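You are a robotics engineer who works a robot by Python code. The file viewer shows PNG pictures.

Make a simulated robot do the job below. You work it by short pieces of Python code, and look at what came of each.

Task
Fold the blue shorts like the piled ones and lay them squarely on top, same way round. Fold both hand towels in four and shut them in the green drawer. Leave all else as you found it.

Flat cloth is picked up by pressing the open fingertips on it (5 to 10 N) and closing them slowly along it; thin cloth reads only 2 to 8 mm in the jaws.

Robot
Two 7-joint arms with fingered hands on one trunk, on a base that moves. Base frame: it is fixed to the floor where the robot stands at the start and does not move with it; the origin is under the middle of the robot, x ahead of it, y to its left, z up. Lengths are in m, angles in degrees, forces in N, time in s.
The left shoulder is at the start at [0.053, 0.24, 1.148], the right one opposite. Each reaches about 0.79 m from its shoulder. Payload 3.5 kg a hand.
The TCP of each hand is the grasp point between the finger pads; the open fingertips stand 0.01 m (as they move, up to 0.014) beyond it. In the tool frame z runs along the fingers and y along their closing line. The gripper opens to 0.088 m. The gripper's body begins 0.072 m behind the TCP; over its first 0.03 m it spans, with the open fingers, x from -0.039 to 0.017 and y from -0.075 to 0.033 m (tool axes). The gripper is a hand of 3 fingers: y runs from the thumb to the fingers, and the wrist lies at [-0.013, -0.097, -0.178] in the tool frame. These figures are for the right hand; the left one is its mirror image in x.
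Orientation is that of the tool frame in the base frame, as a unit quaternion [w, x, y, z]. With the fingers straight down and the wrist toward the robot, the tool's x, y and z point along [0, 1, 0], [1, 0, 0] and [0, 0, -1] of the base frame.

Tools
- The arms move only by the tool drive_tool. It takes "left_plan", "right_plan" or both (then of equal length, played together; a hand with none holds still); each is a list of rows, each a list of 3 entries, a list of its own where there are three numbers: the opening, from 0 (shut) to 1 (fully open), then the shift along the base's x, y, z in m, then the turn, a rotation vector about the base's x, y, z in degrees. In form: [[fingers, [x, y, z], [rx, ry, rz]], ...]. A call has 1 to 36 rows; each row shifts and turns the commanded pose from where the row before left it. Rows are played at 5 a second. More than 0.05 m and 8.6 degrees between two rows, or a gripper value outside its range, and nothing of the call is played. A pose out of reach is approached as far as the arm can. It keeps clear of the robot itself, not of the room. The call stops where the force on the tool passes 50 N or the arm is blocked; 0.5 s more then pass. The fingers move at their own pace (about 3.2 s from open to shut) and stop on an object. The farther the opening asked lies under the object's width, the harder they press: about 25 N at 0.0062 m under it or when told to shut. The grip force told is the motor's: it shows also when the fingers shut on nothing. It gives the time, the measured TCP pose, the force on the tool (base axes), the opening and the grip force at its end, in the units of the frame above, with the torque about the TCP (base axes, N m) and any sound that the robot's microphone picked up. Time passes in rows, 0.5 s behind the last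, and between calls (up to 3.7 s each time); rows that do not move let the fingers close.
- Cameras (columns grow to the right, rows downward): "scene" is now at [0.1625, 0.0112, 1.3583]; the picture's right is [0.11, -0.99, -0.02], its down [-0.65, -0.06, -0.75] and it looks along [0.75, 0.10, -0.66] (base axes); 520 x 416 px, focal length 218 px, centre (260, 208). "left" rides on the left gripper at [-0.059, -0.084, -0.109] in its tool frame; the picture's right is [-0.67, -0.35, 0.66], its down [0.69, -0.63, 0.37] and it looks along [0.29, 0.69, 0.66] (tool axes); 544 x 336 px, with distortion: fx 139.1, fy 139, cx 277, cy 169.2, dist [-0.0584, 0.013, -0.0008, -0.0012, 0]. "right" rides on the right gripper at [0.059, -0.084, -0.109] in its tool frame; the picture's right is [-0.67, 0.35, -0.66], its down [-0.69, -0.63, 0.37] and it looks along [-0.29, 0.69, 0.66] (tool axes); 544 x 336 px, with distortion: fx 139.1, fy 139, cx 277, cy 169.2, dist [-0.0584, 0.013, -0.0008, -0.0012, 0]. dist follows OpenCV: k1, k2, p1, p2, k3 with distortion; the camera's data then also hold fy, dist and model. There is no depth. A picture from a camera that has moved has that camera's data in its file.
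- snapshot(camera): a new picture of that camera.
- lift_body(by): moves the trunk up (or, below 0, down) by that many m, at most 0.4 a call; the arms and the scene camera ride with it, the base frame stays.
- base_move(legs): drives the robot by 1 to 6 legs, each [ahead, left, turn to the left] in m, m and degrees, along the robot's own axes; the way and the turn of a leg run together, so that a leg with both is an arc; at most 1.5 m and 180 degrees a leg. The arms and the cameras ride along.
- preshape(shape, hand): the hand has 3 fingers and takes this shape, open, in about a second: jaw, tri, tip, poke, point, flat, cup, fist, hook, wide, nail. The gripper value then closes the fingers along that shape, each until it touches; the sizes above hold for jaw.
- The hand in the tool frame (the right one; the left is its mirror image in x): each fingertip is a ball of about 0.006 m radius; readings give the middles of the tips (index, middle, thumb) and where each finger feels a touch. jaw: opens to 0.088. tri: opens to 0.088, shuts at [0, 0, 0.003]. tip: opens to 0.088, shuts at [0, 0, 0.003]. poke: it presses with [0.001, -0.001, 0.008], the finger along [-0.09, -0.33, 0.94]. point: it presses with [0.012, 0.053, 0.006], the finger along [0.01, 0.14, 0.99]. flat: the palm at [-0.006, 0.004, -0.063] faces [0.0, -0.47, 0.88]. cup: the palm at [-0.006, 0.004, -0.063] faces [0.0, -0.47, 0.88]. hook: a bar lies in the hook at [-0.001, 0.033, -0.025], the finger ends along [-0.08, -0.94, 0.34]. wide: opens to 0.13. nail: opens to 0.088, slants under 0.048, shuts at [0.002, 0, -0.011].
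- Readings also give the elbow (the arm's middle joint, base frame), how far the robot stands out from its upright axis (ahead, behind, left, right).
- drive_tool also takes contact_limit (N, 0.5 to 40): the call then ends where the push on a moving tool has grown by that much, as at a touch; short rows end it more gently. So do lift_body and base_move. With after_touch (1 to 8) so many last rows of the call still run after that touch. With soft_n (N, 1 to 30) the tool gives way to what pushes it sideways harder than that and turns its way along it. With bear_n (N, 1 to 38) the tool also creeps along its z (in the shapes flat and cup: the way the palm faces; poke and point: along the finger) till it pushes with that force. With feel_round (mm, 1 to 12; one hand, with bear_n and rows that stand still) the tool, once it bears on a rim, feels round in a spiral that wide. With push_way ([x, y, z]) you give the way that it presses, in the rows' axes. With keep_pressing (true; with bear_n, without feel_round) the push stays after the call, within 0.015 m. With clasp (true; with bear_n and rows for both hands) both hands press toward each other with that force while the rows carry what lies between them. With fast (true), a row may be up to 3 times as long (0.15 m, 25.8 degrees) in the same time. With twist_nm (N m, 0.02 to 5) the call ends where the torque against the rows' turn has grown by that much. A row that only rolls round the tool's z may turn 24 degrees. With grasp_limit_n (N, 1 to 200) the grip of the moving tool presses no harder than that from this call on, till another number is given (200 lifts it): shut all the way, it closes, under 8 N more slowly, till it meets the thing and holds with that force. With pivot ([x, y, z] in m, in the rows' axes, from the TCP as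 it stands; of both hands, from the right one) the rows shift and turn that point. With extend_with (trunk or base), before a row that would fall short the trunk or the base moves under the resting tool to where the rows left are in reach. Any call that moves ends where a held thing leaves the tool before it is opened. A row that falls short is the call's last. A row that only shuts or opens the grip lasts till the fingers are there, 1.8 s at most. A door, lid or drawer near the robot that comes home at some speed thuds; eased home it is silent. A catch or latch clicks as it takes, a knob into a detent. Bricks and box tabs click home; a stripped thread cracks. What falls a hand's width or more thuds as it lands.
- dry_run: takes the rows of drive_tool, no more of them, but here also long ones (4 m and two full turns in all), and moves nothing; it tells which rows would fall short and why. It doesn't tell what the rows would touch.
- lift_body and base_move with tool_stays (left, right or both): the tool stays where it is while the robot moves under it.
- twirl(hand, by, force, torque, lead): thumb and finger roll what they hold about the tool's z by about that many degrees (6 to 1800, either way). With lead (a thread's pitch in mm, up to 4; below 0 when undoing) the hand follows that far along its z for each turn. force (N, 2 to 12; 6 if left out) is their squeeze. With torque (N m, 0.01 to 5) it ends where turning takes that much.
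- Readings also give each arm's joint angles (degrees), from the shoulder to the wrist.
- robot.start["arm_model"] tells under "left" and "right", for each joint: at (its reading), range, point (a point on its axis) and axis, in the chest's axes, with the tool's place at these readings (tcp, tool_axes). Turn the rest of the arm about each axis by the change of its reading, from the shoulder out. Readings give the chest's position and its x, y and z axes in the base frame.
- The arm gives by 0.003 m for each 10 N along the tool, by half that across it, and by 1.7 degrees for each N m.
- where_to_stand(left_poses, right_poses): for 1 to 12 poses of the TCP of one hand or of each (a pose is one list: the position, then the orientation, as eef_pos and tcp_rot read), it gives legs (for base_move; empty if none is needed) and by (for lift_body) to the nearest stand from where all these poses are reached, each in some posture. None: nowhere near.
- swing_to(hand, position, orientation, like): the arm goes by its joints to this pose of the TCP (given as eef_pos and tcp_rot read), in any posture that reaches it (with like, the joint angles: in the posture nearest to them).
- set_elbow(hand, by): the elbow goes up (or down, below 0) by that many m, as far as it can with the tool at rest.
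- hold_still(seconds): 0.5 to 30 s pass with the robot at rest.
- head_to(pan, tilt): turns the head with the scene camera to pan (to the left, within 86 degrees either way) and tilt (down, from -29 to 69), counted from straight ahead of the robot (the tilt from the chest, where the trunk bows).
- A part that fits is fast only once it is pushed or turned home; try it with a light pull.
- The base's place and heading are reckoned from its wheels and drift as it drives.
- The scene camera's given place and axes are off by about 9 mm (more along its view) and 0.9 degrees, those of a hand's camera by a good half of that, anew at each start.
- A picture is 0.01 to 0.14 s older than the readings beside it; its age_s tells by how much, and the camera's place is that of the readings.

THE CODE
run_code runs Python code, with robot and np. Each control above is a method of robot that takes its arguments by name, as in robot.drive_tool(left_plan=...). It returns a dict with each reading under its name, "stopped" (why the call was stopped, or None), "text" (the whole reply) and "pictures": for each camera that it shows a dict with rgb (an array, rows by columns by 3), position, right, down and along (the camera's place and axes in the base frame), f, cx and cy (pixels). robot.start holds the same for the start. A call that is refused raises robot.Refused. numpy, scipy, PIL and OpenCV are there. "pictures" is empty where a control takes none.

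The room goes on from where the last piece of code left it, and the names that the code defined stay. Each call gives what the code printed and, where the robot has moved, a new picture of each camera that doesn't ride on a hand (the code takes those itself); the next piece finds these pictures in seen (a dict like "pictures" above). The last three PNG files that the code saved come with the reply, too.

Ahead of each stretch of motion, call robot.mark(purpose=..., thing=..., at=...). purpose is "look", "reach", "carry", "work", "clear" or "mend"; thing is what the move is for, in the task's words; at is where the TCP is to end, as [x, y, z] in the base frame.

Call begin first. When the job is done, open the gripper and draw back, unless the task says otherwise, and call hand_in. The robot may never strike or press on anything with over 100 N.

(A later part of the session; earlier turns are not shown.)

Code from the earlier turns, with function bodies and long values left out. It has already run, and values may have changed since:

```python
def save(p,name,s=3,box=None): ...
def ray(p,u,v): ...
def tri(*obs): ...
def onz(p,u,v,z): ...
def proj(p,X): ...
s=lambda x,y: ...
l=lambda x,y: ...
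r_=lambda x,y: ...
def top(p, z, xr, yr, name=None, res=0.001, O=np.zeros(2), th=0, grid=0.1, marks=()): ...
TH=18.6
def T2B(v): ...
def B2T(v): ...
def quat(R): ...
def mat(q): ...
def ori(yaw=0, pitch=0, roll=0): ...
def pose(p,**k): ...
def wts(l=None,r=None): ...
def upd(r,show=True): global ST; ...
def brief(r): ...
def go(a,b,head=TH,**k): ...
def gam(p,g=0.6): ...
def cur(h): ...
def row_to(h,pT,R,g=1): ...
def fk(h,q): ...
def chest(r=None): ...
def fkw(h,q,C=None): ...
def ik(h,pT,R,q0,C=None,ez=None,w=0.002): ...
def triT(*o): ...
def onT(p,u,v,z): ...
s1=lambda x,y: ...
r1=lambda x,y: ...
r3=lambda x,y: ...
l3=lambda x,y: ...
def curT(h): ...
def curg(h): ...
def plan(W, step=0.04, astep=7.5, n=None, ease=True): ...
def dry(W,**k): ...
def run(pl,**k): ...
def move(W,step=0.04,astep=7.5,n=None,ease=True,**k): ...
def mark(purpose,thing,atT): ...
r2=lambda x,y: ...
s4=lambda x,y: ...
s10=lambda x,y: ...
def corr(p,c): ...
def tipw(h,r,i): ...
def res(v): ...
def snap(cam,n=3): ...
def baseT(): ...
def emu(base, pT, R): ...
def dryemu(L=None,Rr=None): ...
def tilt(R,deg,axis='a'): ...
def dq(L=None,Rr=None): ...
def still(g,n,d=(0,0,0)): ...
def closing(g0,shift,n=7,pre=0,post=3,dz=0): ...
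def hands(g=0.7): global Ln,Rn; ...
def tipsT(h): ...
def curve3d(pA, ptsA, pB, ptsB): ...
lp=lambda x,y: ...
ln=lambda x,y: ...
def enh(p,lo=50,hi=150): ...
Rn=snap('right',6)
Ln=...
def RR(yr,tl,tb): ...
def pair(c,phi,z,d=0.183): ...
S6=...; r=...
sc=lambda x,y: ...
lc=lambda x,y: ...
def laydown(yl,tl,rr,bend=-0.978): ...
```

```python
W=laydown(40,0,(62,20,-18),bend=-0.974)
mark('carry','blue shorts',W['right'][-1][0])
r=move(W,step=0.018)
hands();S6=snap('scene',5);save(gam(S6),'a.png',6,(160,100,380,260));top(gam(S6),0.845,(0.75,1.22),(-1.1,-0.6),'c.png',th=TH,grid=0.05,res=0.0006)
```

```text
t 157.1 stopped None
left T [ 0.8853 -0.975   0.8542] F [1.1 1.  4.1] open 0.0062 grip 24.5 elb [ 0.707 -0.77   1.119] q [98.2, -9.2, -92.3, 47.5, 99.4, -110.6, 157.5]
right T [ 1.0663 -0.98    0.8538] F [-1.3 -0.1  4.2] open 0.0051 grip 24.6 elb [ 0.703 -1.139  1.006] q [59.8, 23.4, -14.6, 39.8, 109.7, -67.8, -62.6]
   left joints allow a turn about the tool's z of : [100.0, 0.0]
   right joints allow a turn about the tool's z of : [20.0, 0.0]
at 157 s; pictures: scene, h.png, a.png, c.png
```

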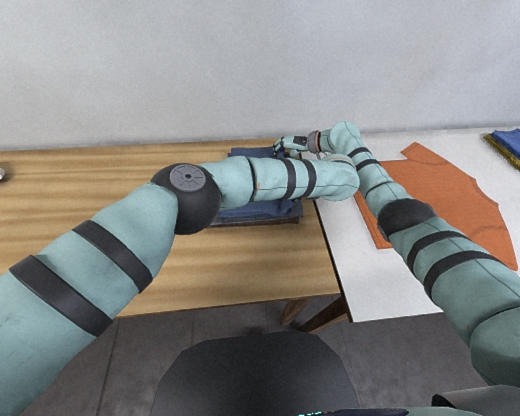

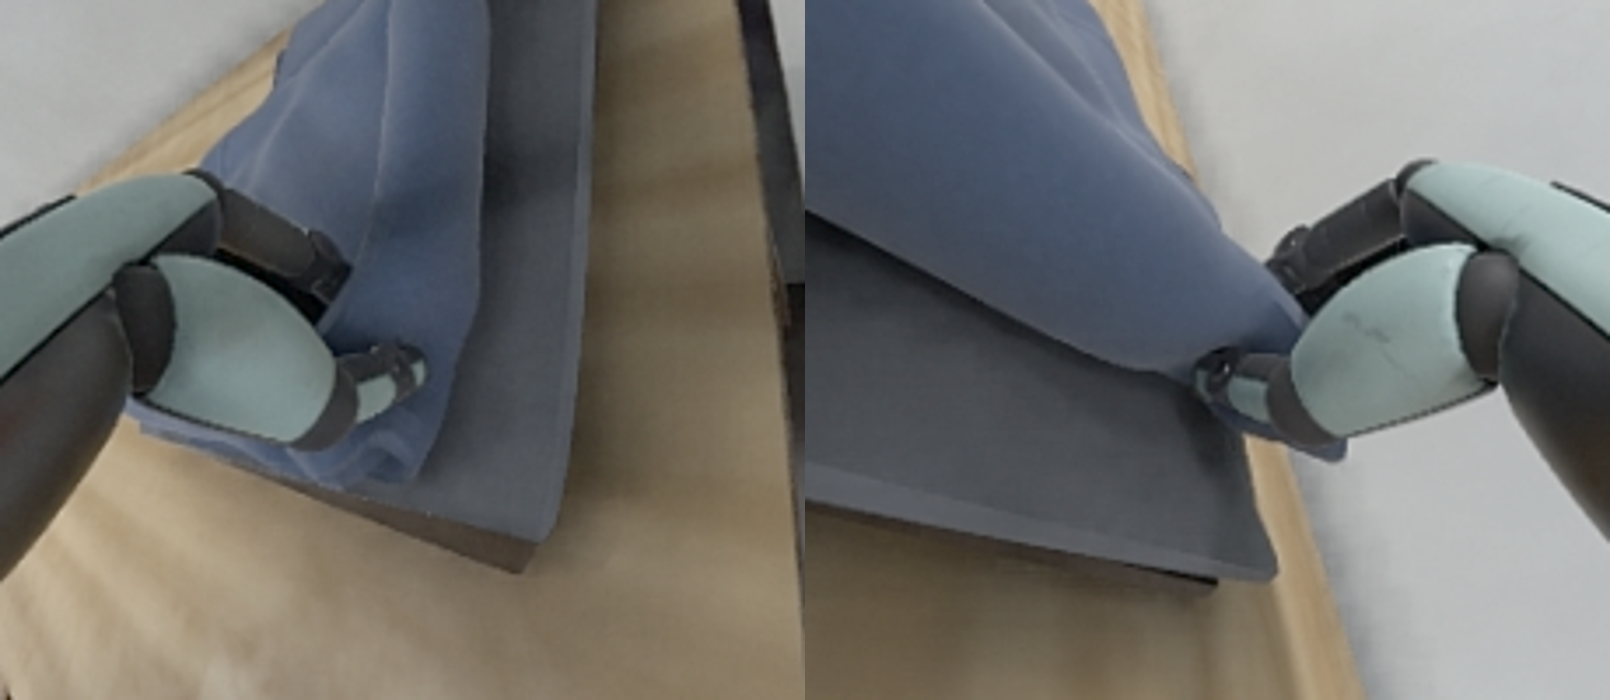

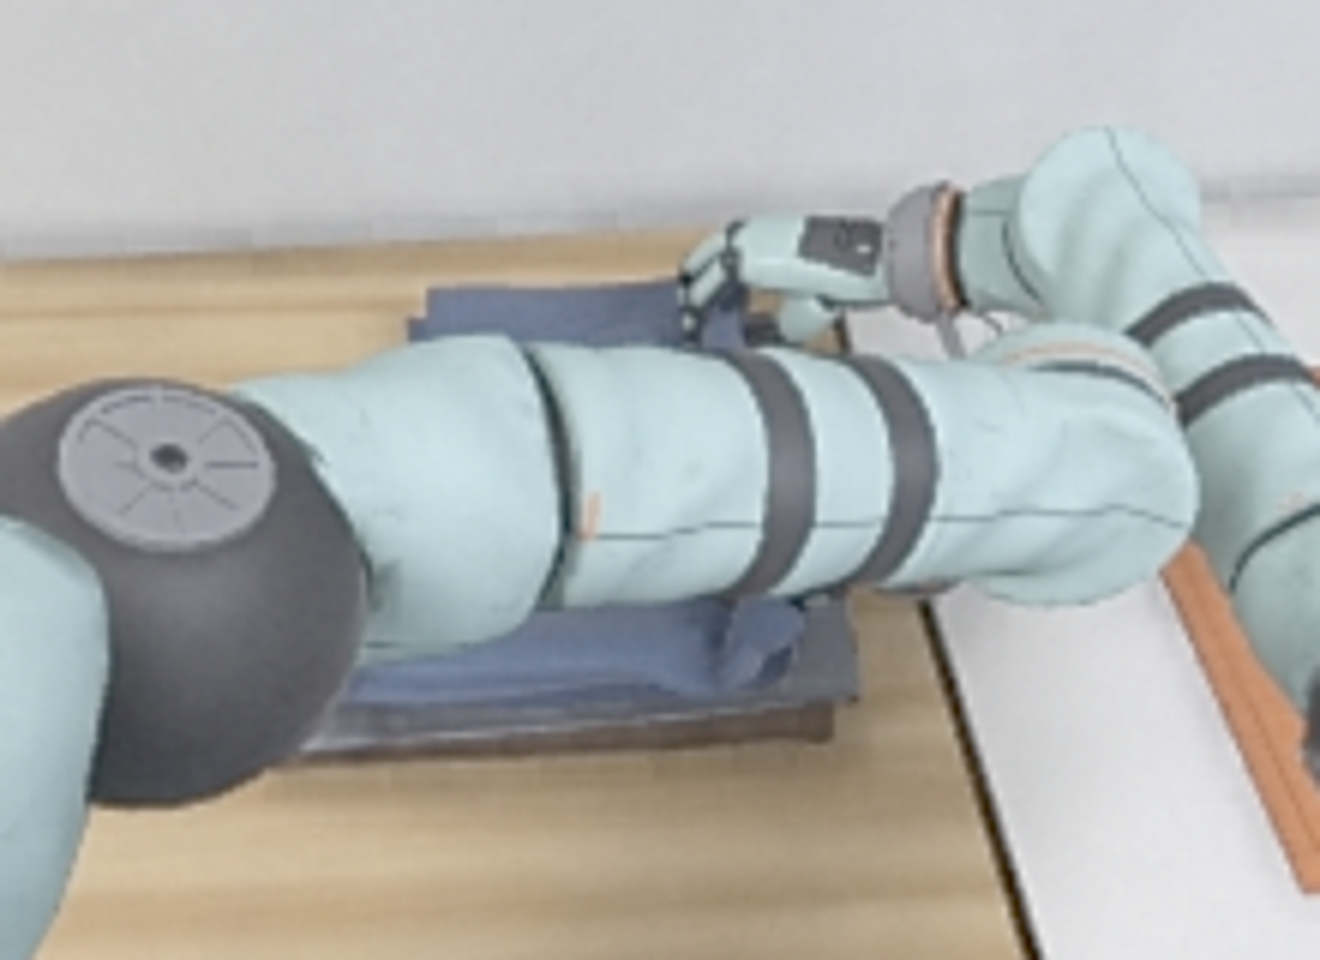

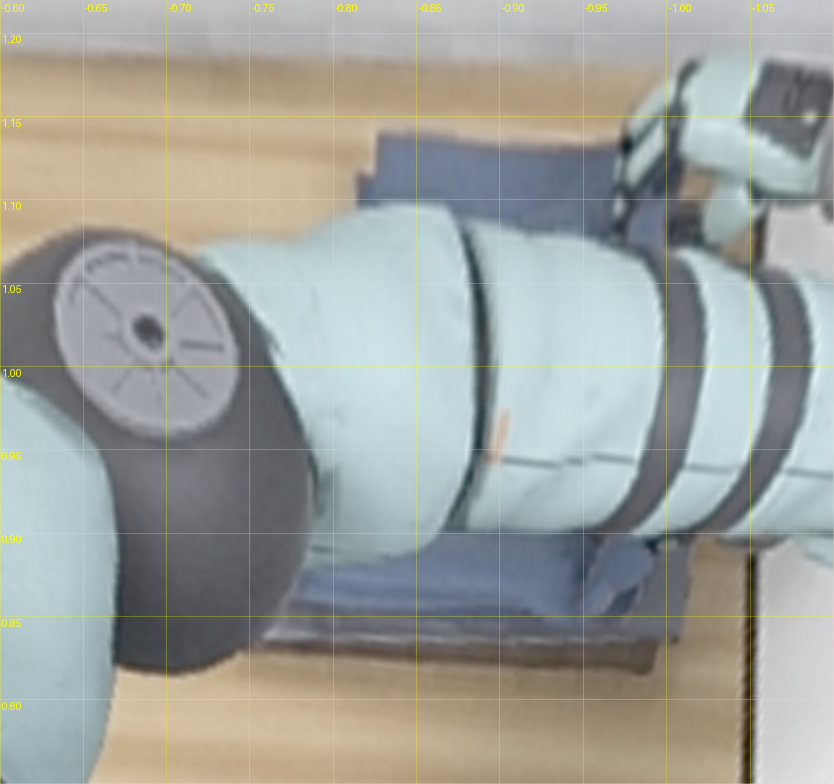

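```python
W={'left':[([0.884,-0.982,0.864],ori(38),0.3),([0.876,-1.005,0.868],tilt(ori(32),-8),0.42),([0.872,-1.025,0.872],tilt(ori(28),-14),0.45),([0.872,-1.02,0.93],tilt(ori(22),-14),0.5)],
   'right':[([1.064,-0.99,0.866],RR(62,14,-16),0.3),([1.06,-1.02,0.868],RR(62,8,-14),0.42),([1.056,-1.045,0.872],RR(60,5,-14),0.45),([1.05,-1.06,0.93],RR(55,5,-14),0.5)]}
t=dry(W,step=0.012,astep=4)
if t.startswith('every'):
    mark('clear','blue shorts',W['right'][-1][0])
    r=move(W,step=0.012,astep=4)
    hands();save(gam(Rn),'a.png',3);save(gam(Ln),'b.png',3)
```

```text
13 rows: every row is in reach
t 160.1 stopped None
left T [ 0.8718 -1.0195  0.929 ] F [ 0.6  0.1 -1.7] open 0.043 grip 0.1 elb [ 0.739 -0.718  1.165] q [102.8, 4.2, -84.6, 72.2, 89.4, -97.3, 151.0]
right T [ 1.0499 -1.0593  0.9284] F [ 0.2  0.9 -0.3] open 0.043 grip 0.0 elb [ 0.686 -1.215  1.034] q [58.5, 40.1, -22.9, 65.0, 97.9, -73.2, -25.7]
   left joints allow a turn about the tool's z of : [80.0, -20.0]
   right joints allow a turn about the tool's z of : [70.0, -40.0]
at 160 s; pictures: scene, h.png, a.png, b.png
```

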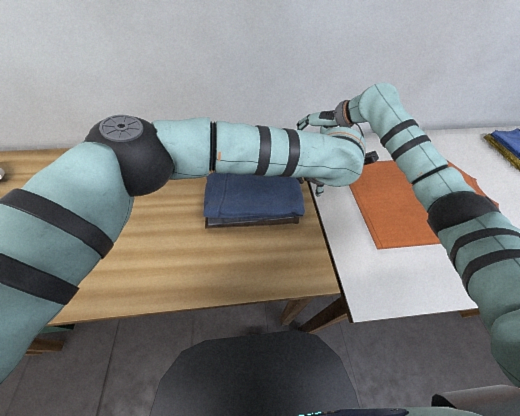

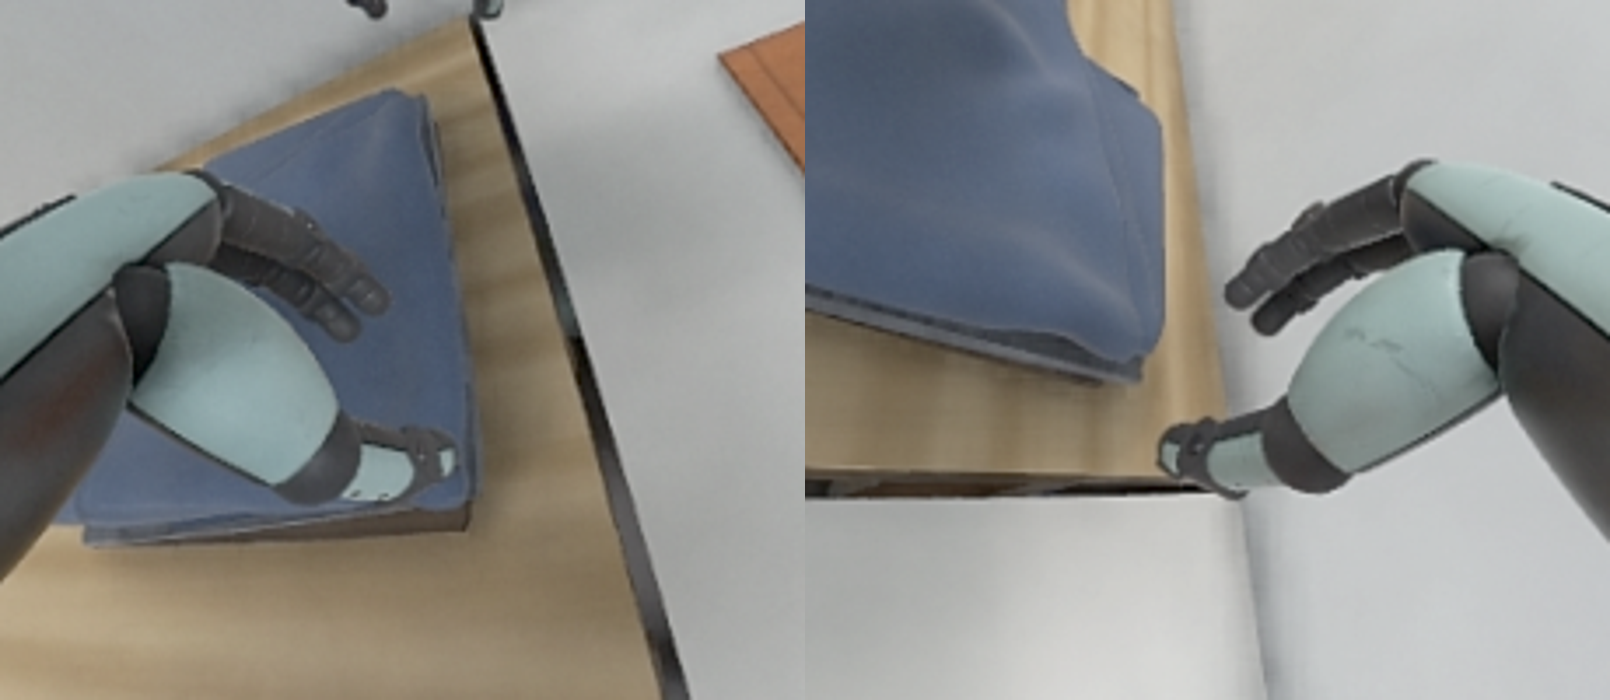

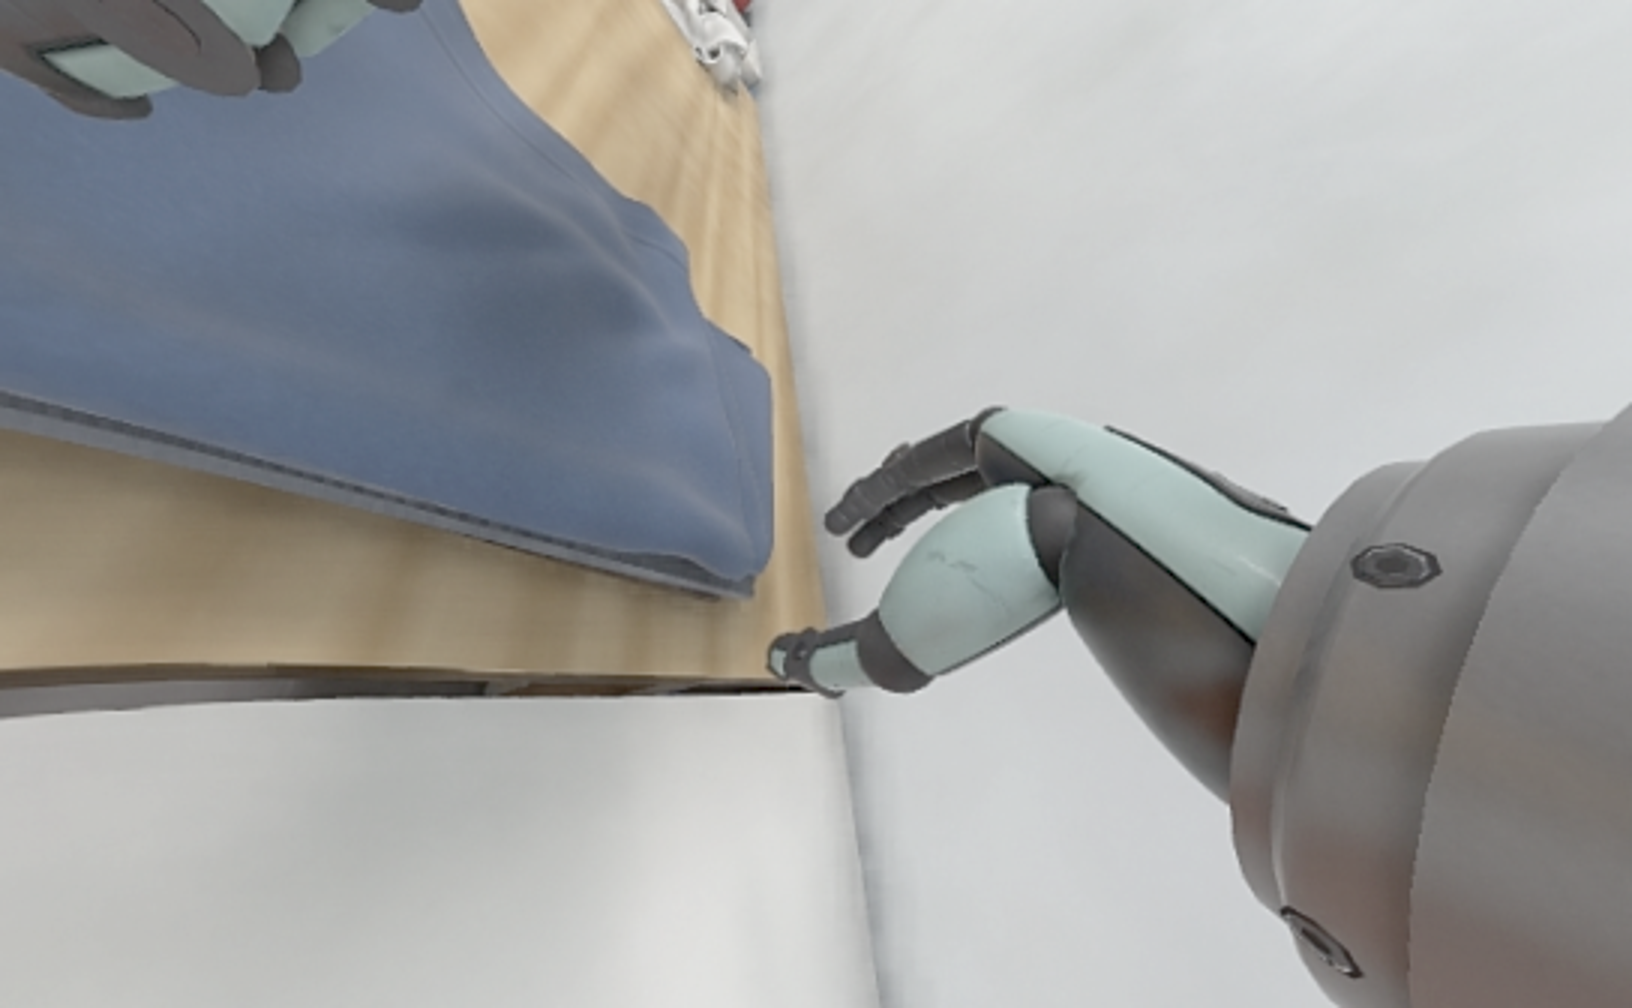

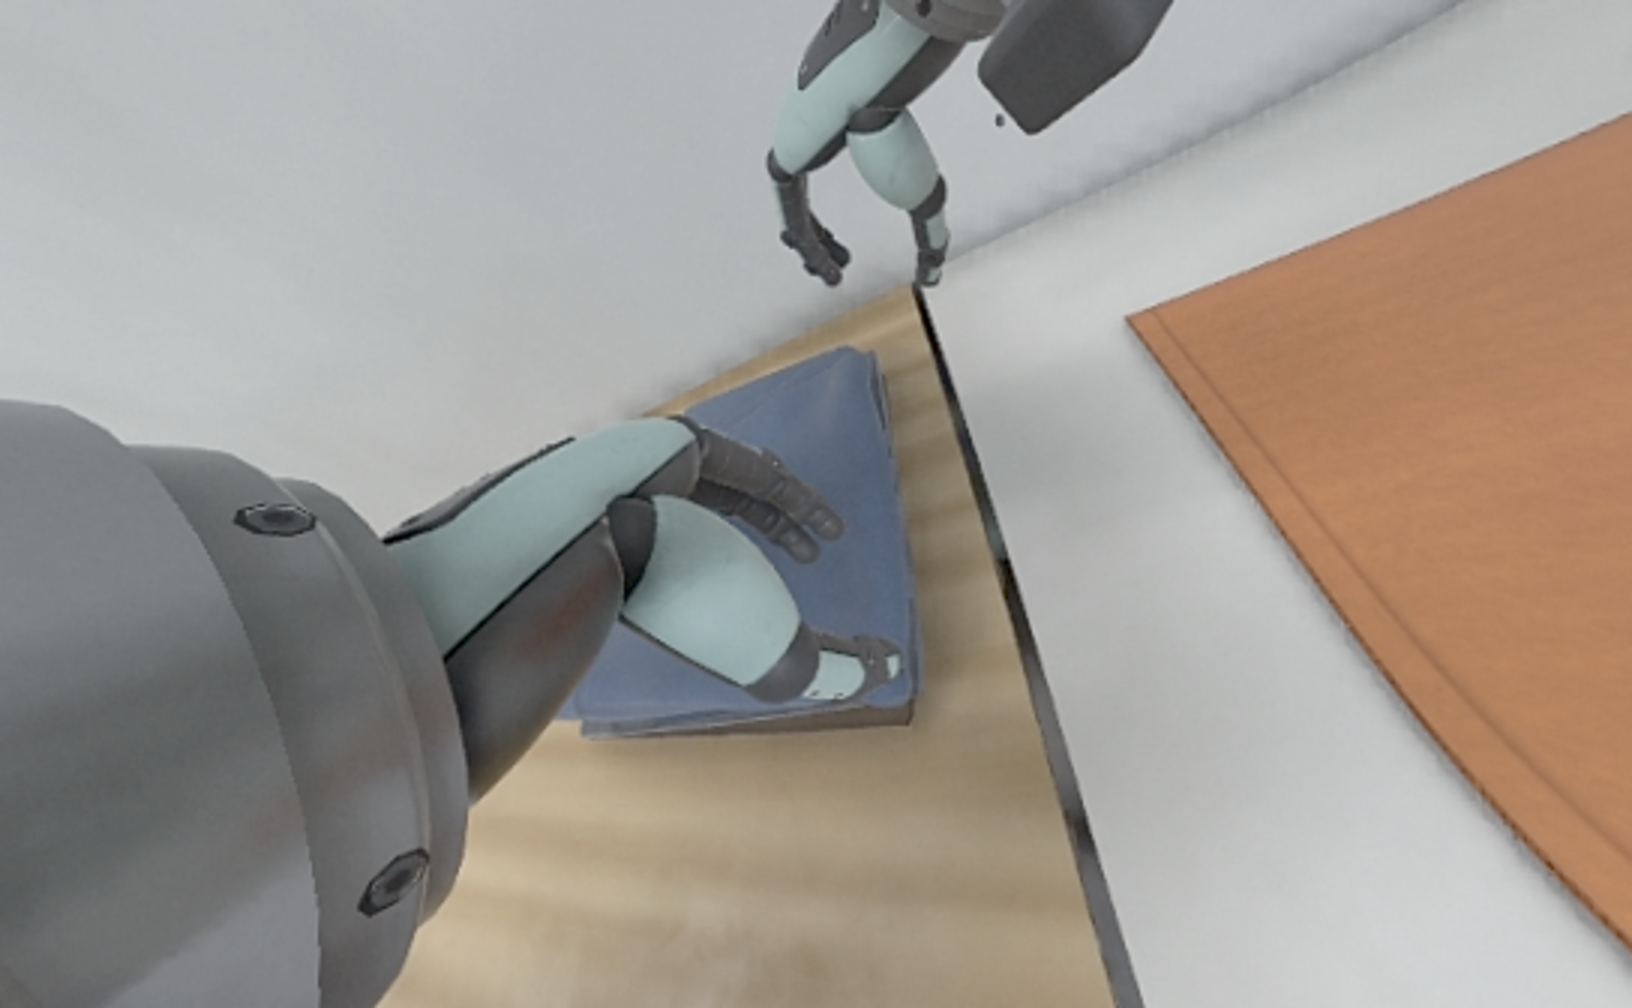

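```python
W={'left':[([0.86,-0.80,0.96],ori(0),0.6),([0.82,-0.56,0.96],ori(-20),0.7)],
   'right':[([0.95,-1.09,0.96],ori(38),0.6),([0.82,-1.11,0.96],ori(20),0.7)]}
t=dry(W)
if t.startswith('every'):
    mark('clear','blue shorts',W['left'][-1][0])
    r=move(W)
    S6=snap('scene',6);save(gam(S6),'a.png',8,(180,120,340,245));top(gam(S6),0.845,(0.75,1.22),(-1.1,-0.6),'c.png',th=TH,grid=0.05,res=0.0006)
    Ln=snap('left');save(gam(Ln),'b.png',3)
```

```text
14 rows: every row is in reach
t 164.1 stopped None
left T [ 0.8193 -0.5607  0.9597] F [ 0.6 -0.1 -1.5] open 0.0614 grip 0.1 elb [ 0.542 -0.318  1.23 ] q [80.8, 99.4, -82.6, 133.5, 77.1, -49.7, 61.7]
right T [ 0.82   -1.1098  0.9607] F [0.9 1.5 1.7] open 0.0639 grip 0.0 elb [ 0.532 -1.361  1.108] q [31.8, 80.1, -20.5, 130.3, 86.2, -77.1, 57.1]
   left joints allow a turn about the tool's z of : [110.0, -70.0]
   right joints allow a turn about the tool's z of : [70.0, -110.0]
at 164 s; pictures: scene, a.png, c.png, b.png
```

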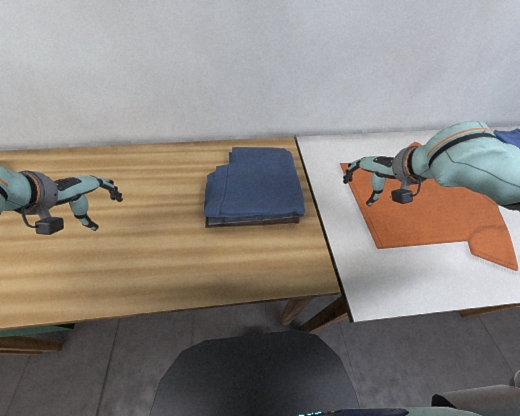

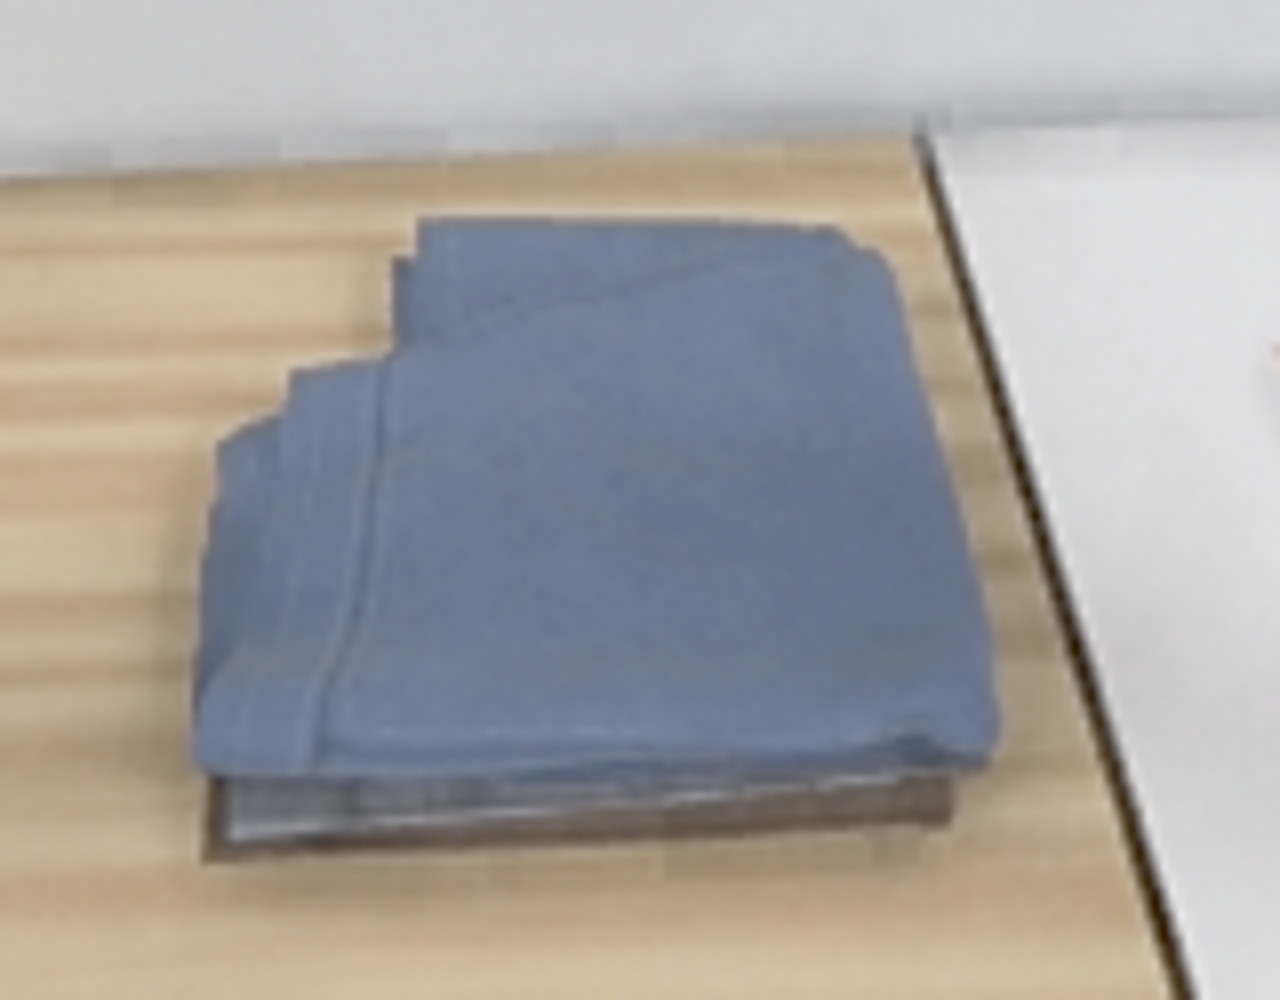

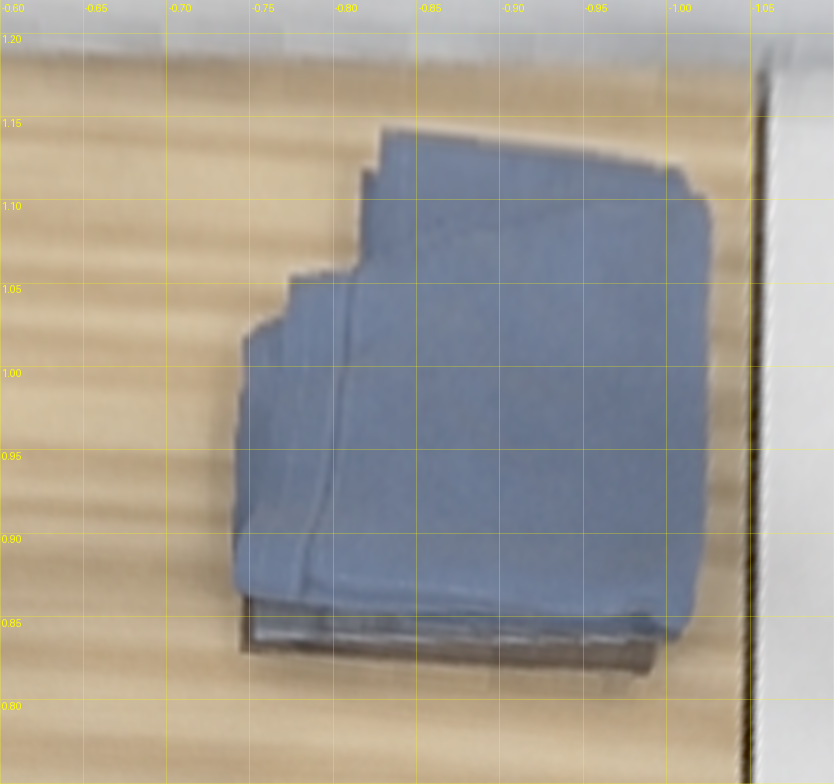

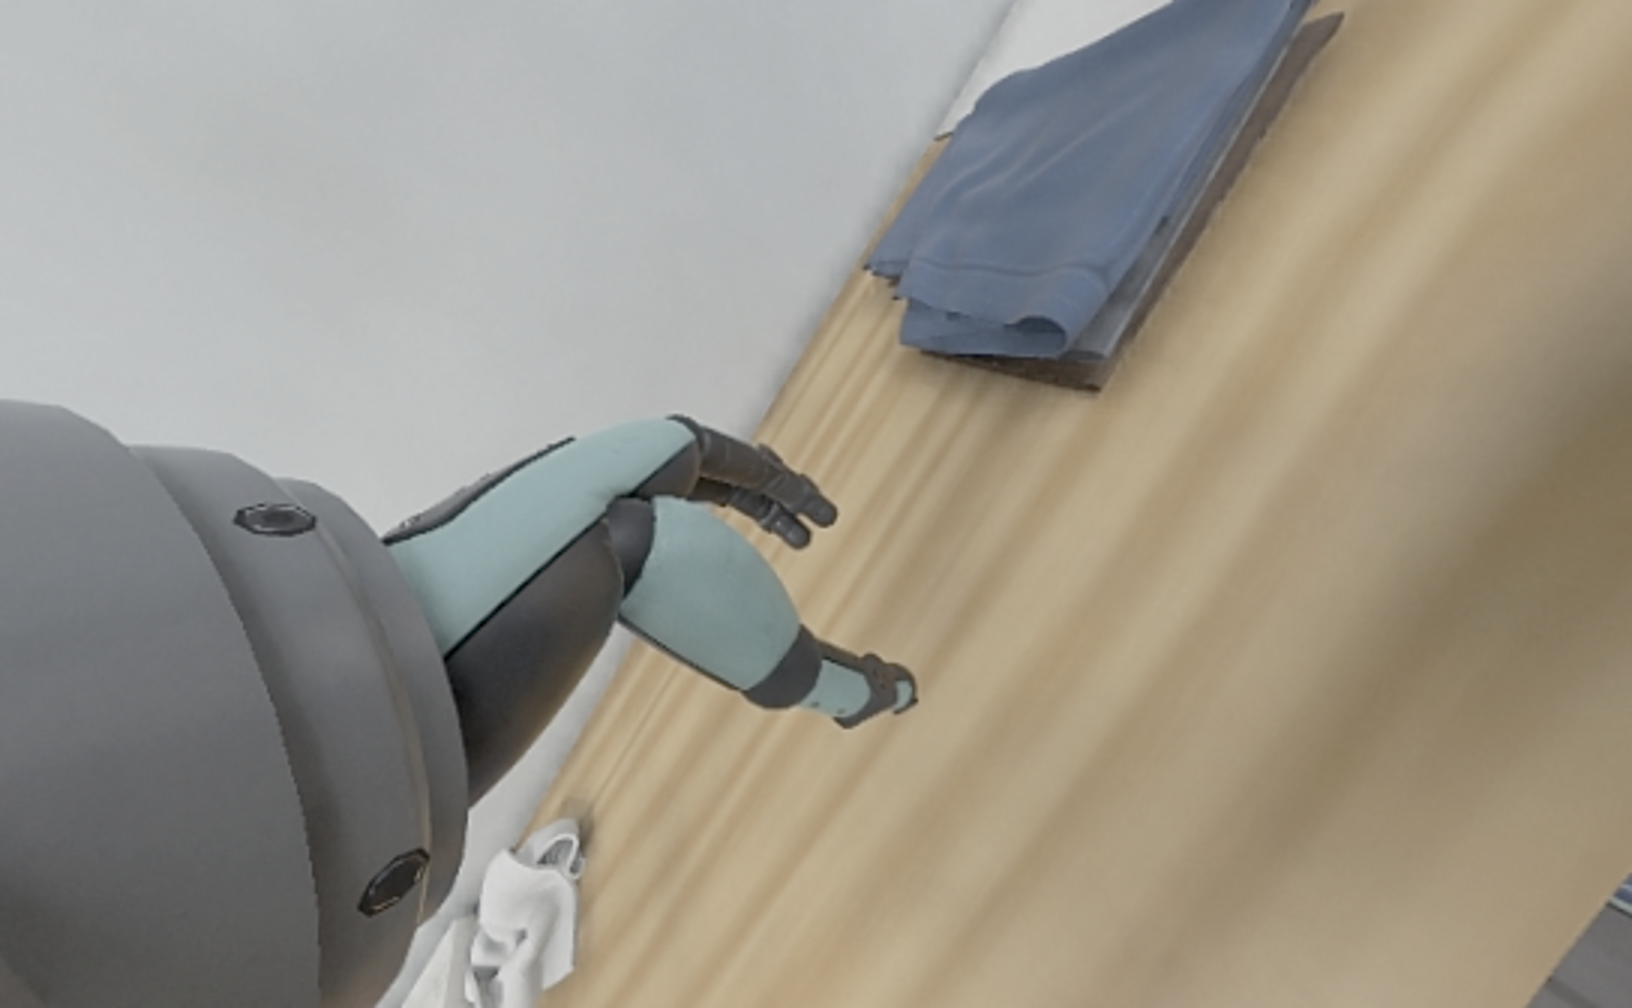

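```python
mark('reach','hand towels',[0.81,0.02,0.96])
r=go(0.375,-0.25,TH)
r=upd(robot.head_to(pan=12,tilt=48),False)
S6=snap('scene',6);Ln=snap('left',4);Rn=snap('right',4)
save(gam(S6,0.8),'a.png',6,(60,110,300,330));save(gam(Ln,0.8),'b.png',3);save(gam(Rn,0.8),'c.png',3)
```

```text
t 167.8 stopped None
left T [0.8094 0.0308 0.9595] F [-0.2  1.3 -0.1] open 0.0614 grip 0.2 elb [0.529 0.268 1.23 ] q [80.8, 99.4, -82.6, 133.5, 77.1, -49.7, 61.7]
right T [ 0.8183 -0.5188  0.9611] F [0.4 1.  0.9] open 0.0639 grip 0.1 elb [ 0.534 -0.774  1.109] q [32.0, 80.2, -20.6, 130.3, 86.3, -77.4, 57.2]
base [ 0.38  -0.251] 18.8 [0.5, 0.26, 0.59, 0.59]
at 169 s; pictures: scene, a.png, b.png, c.png
```

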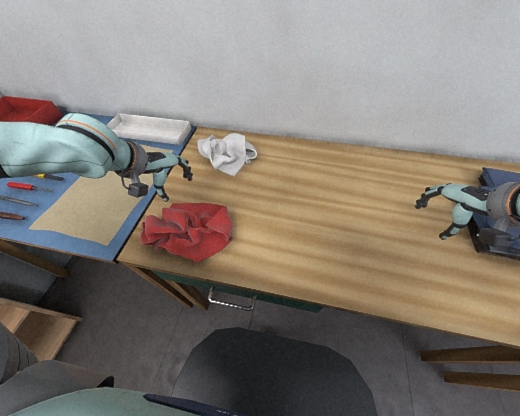

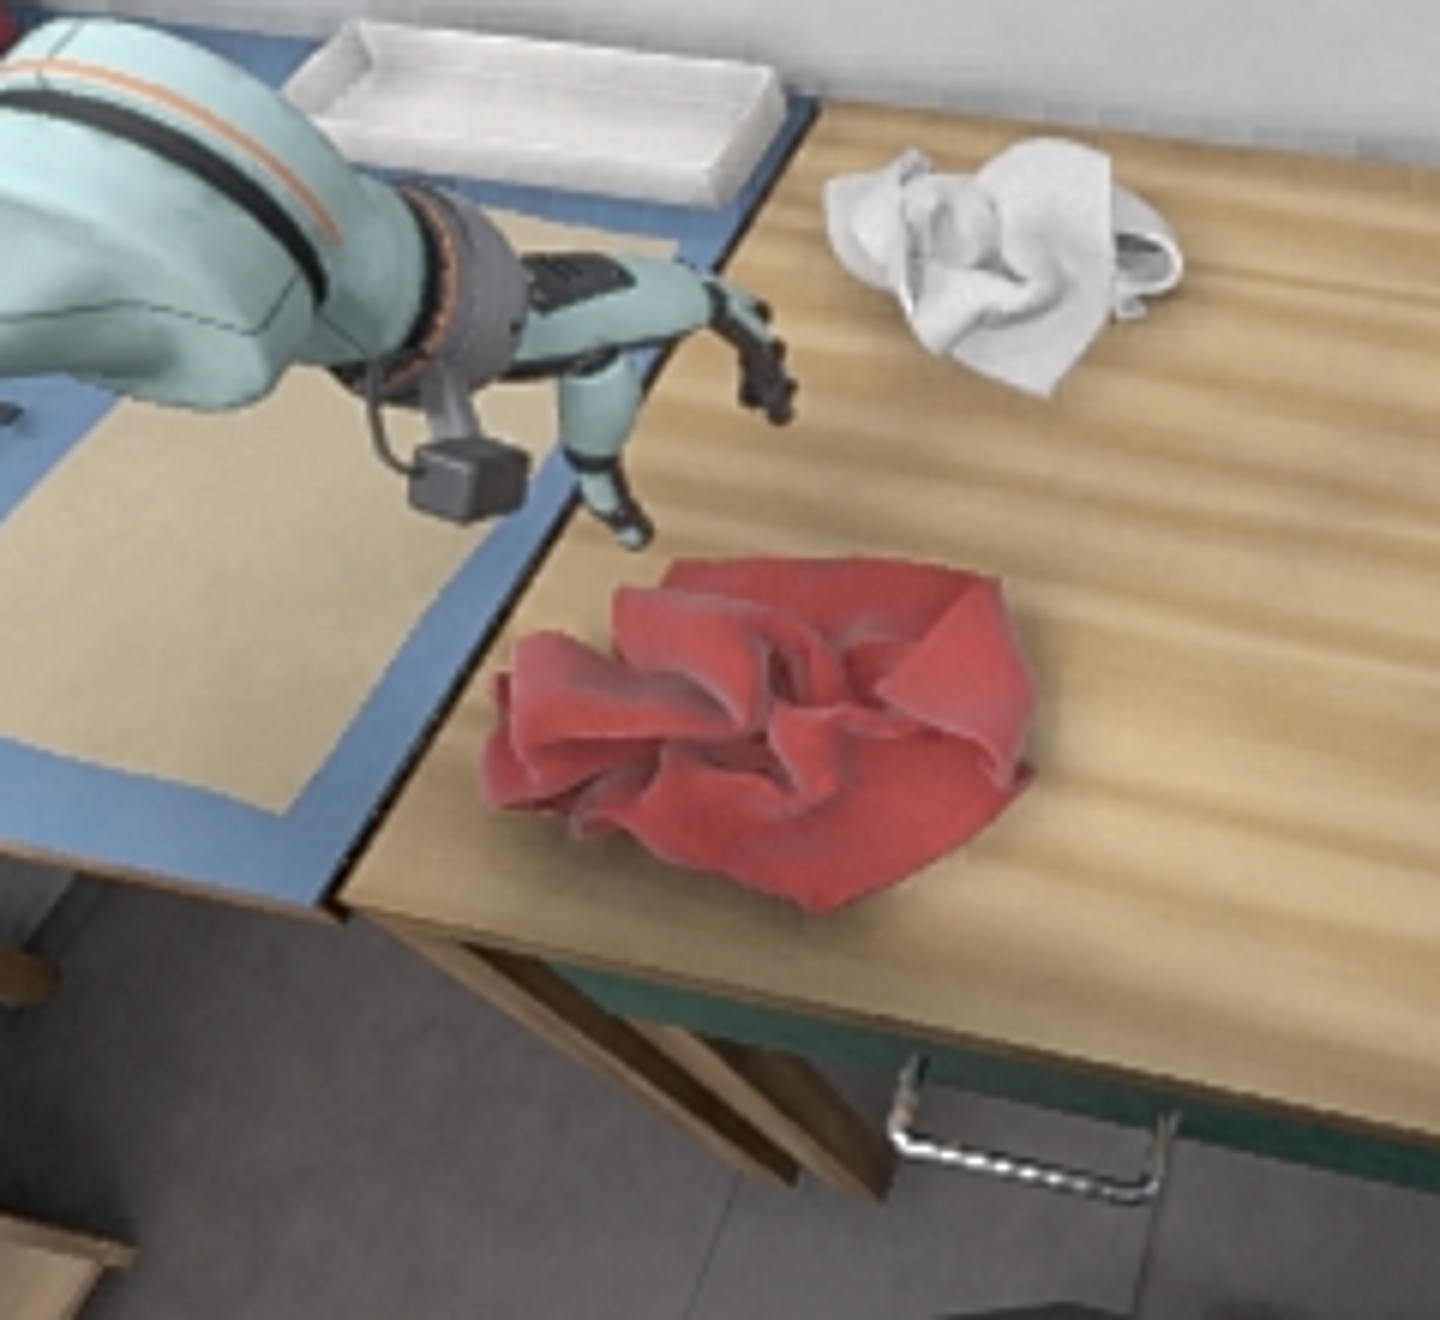

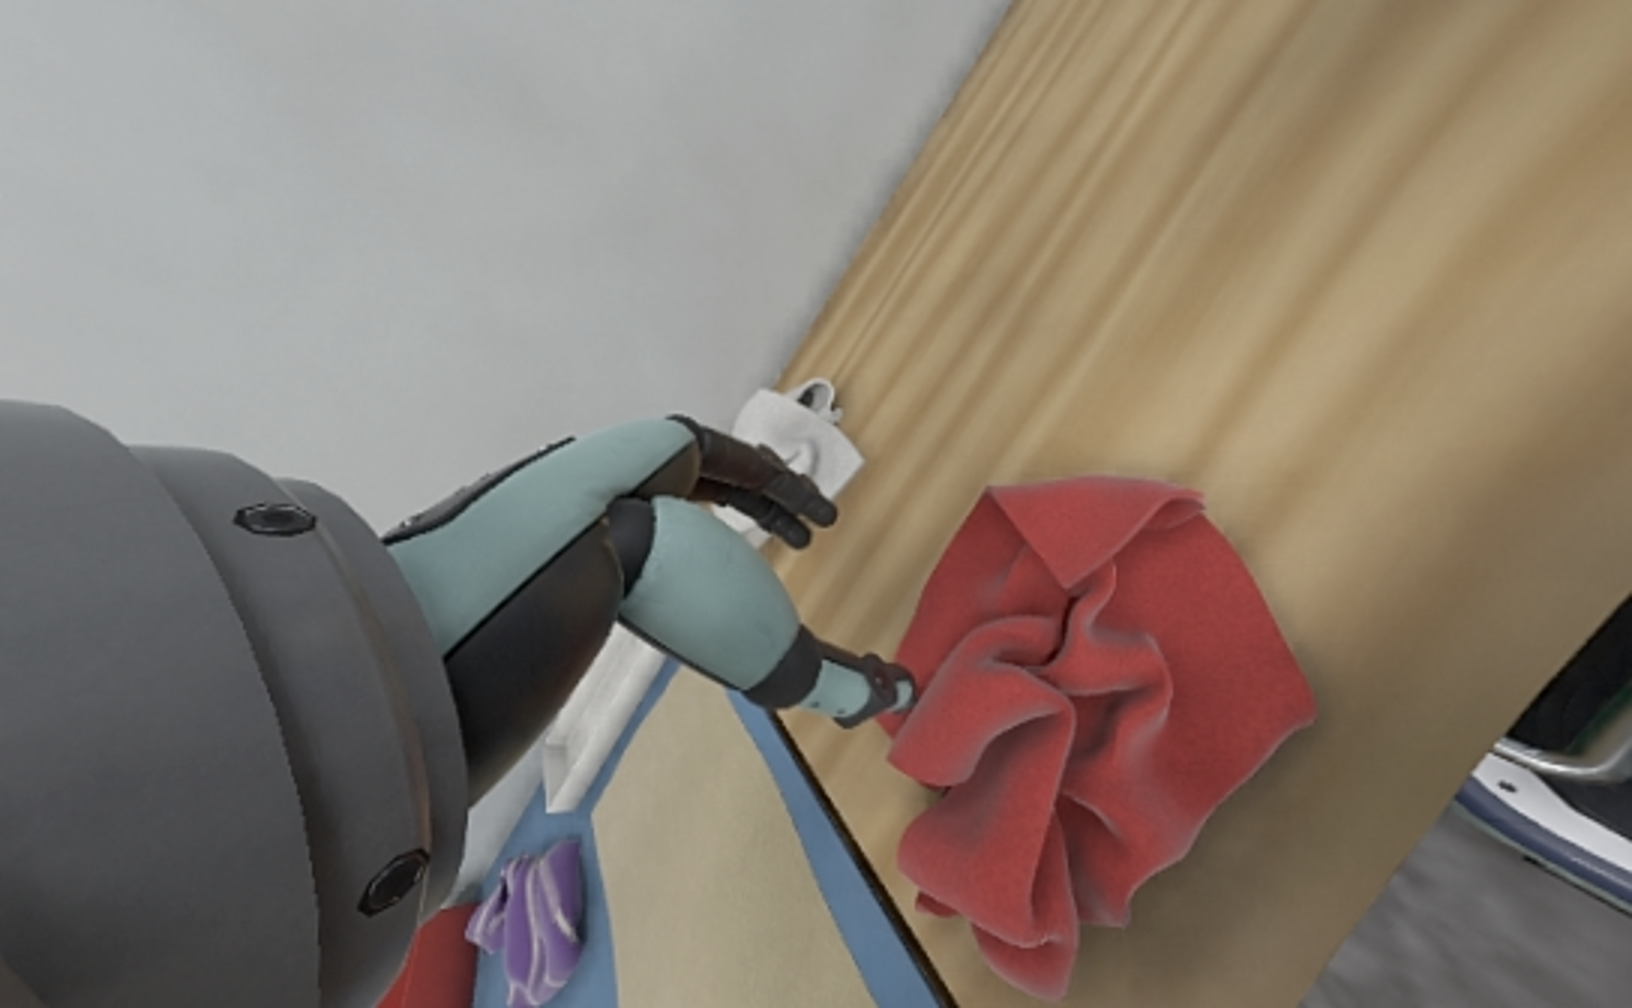

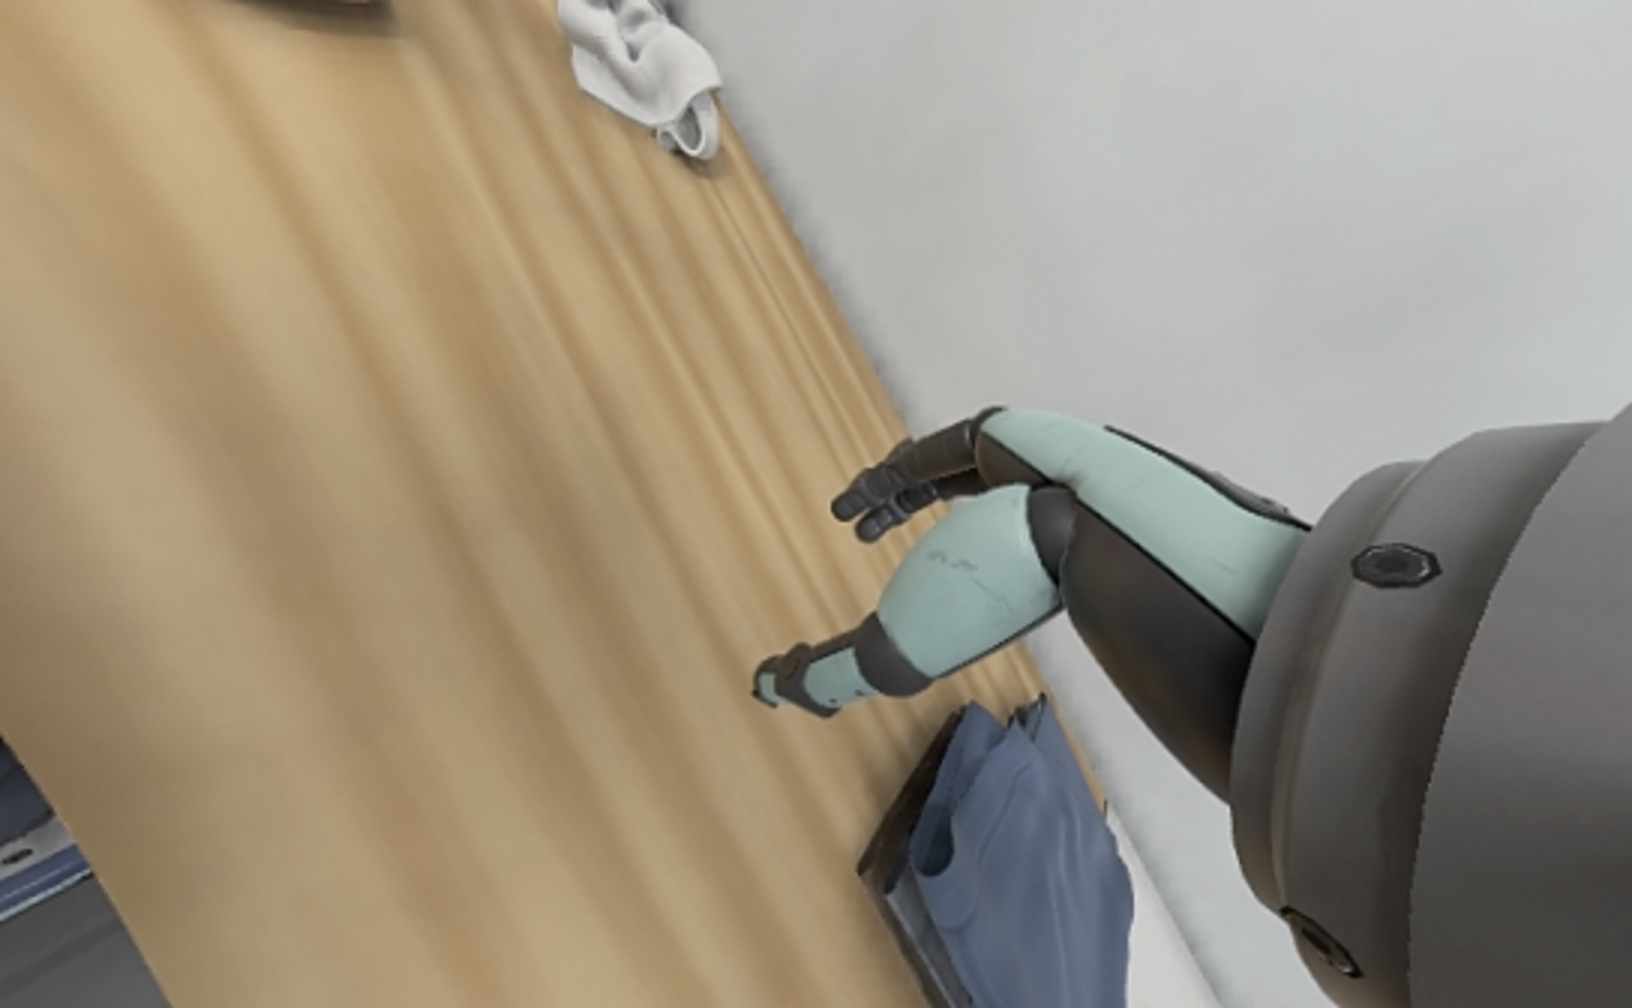

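```python
S7=snap('scene',6)
save(S7,'s.png',2)
hands()
```

```text
at 169 s; pictures: s.png, h.png
```

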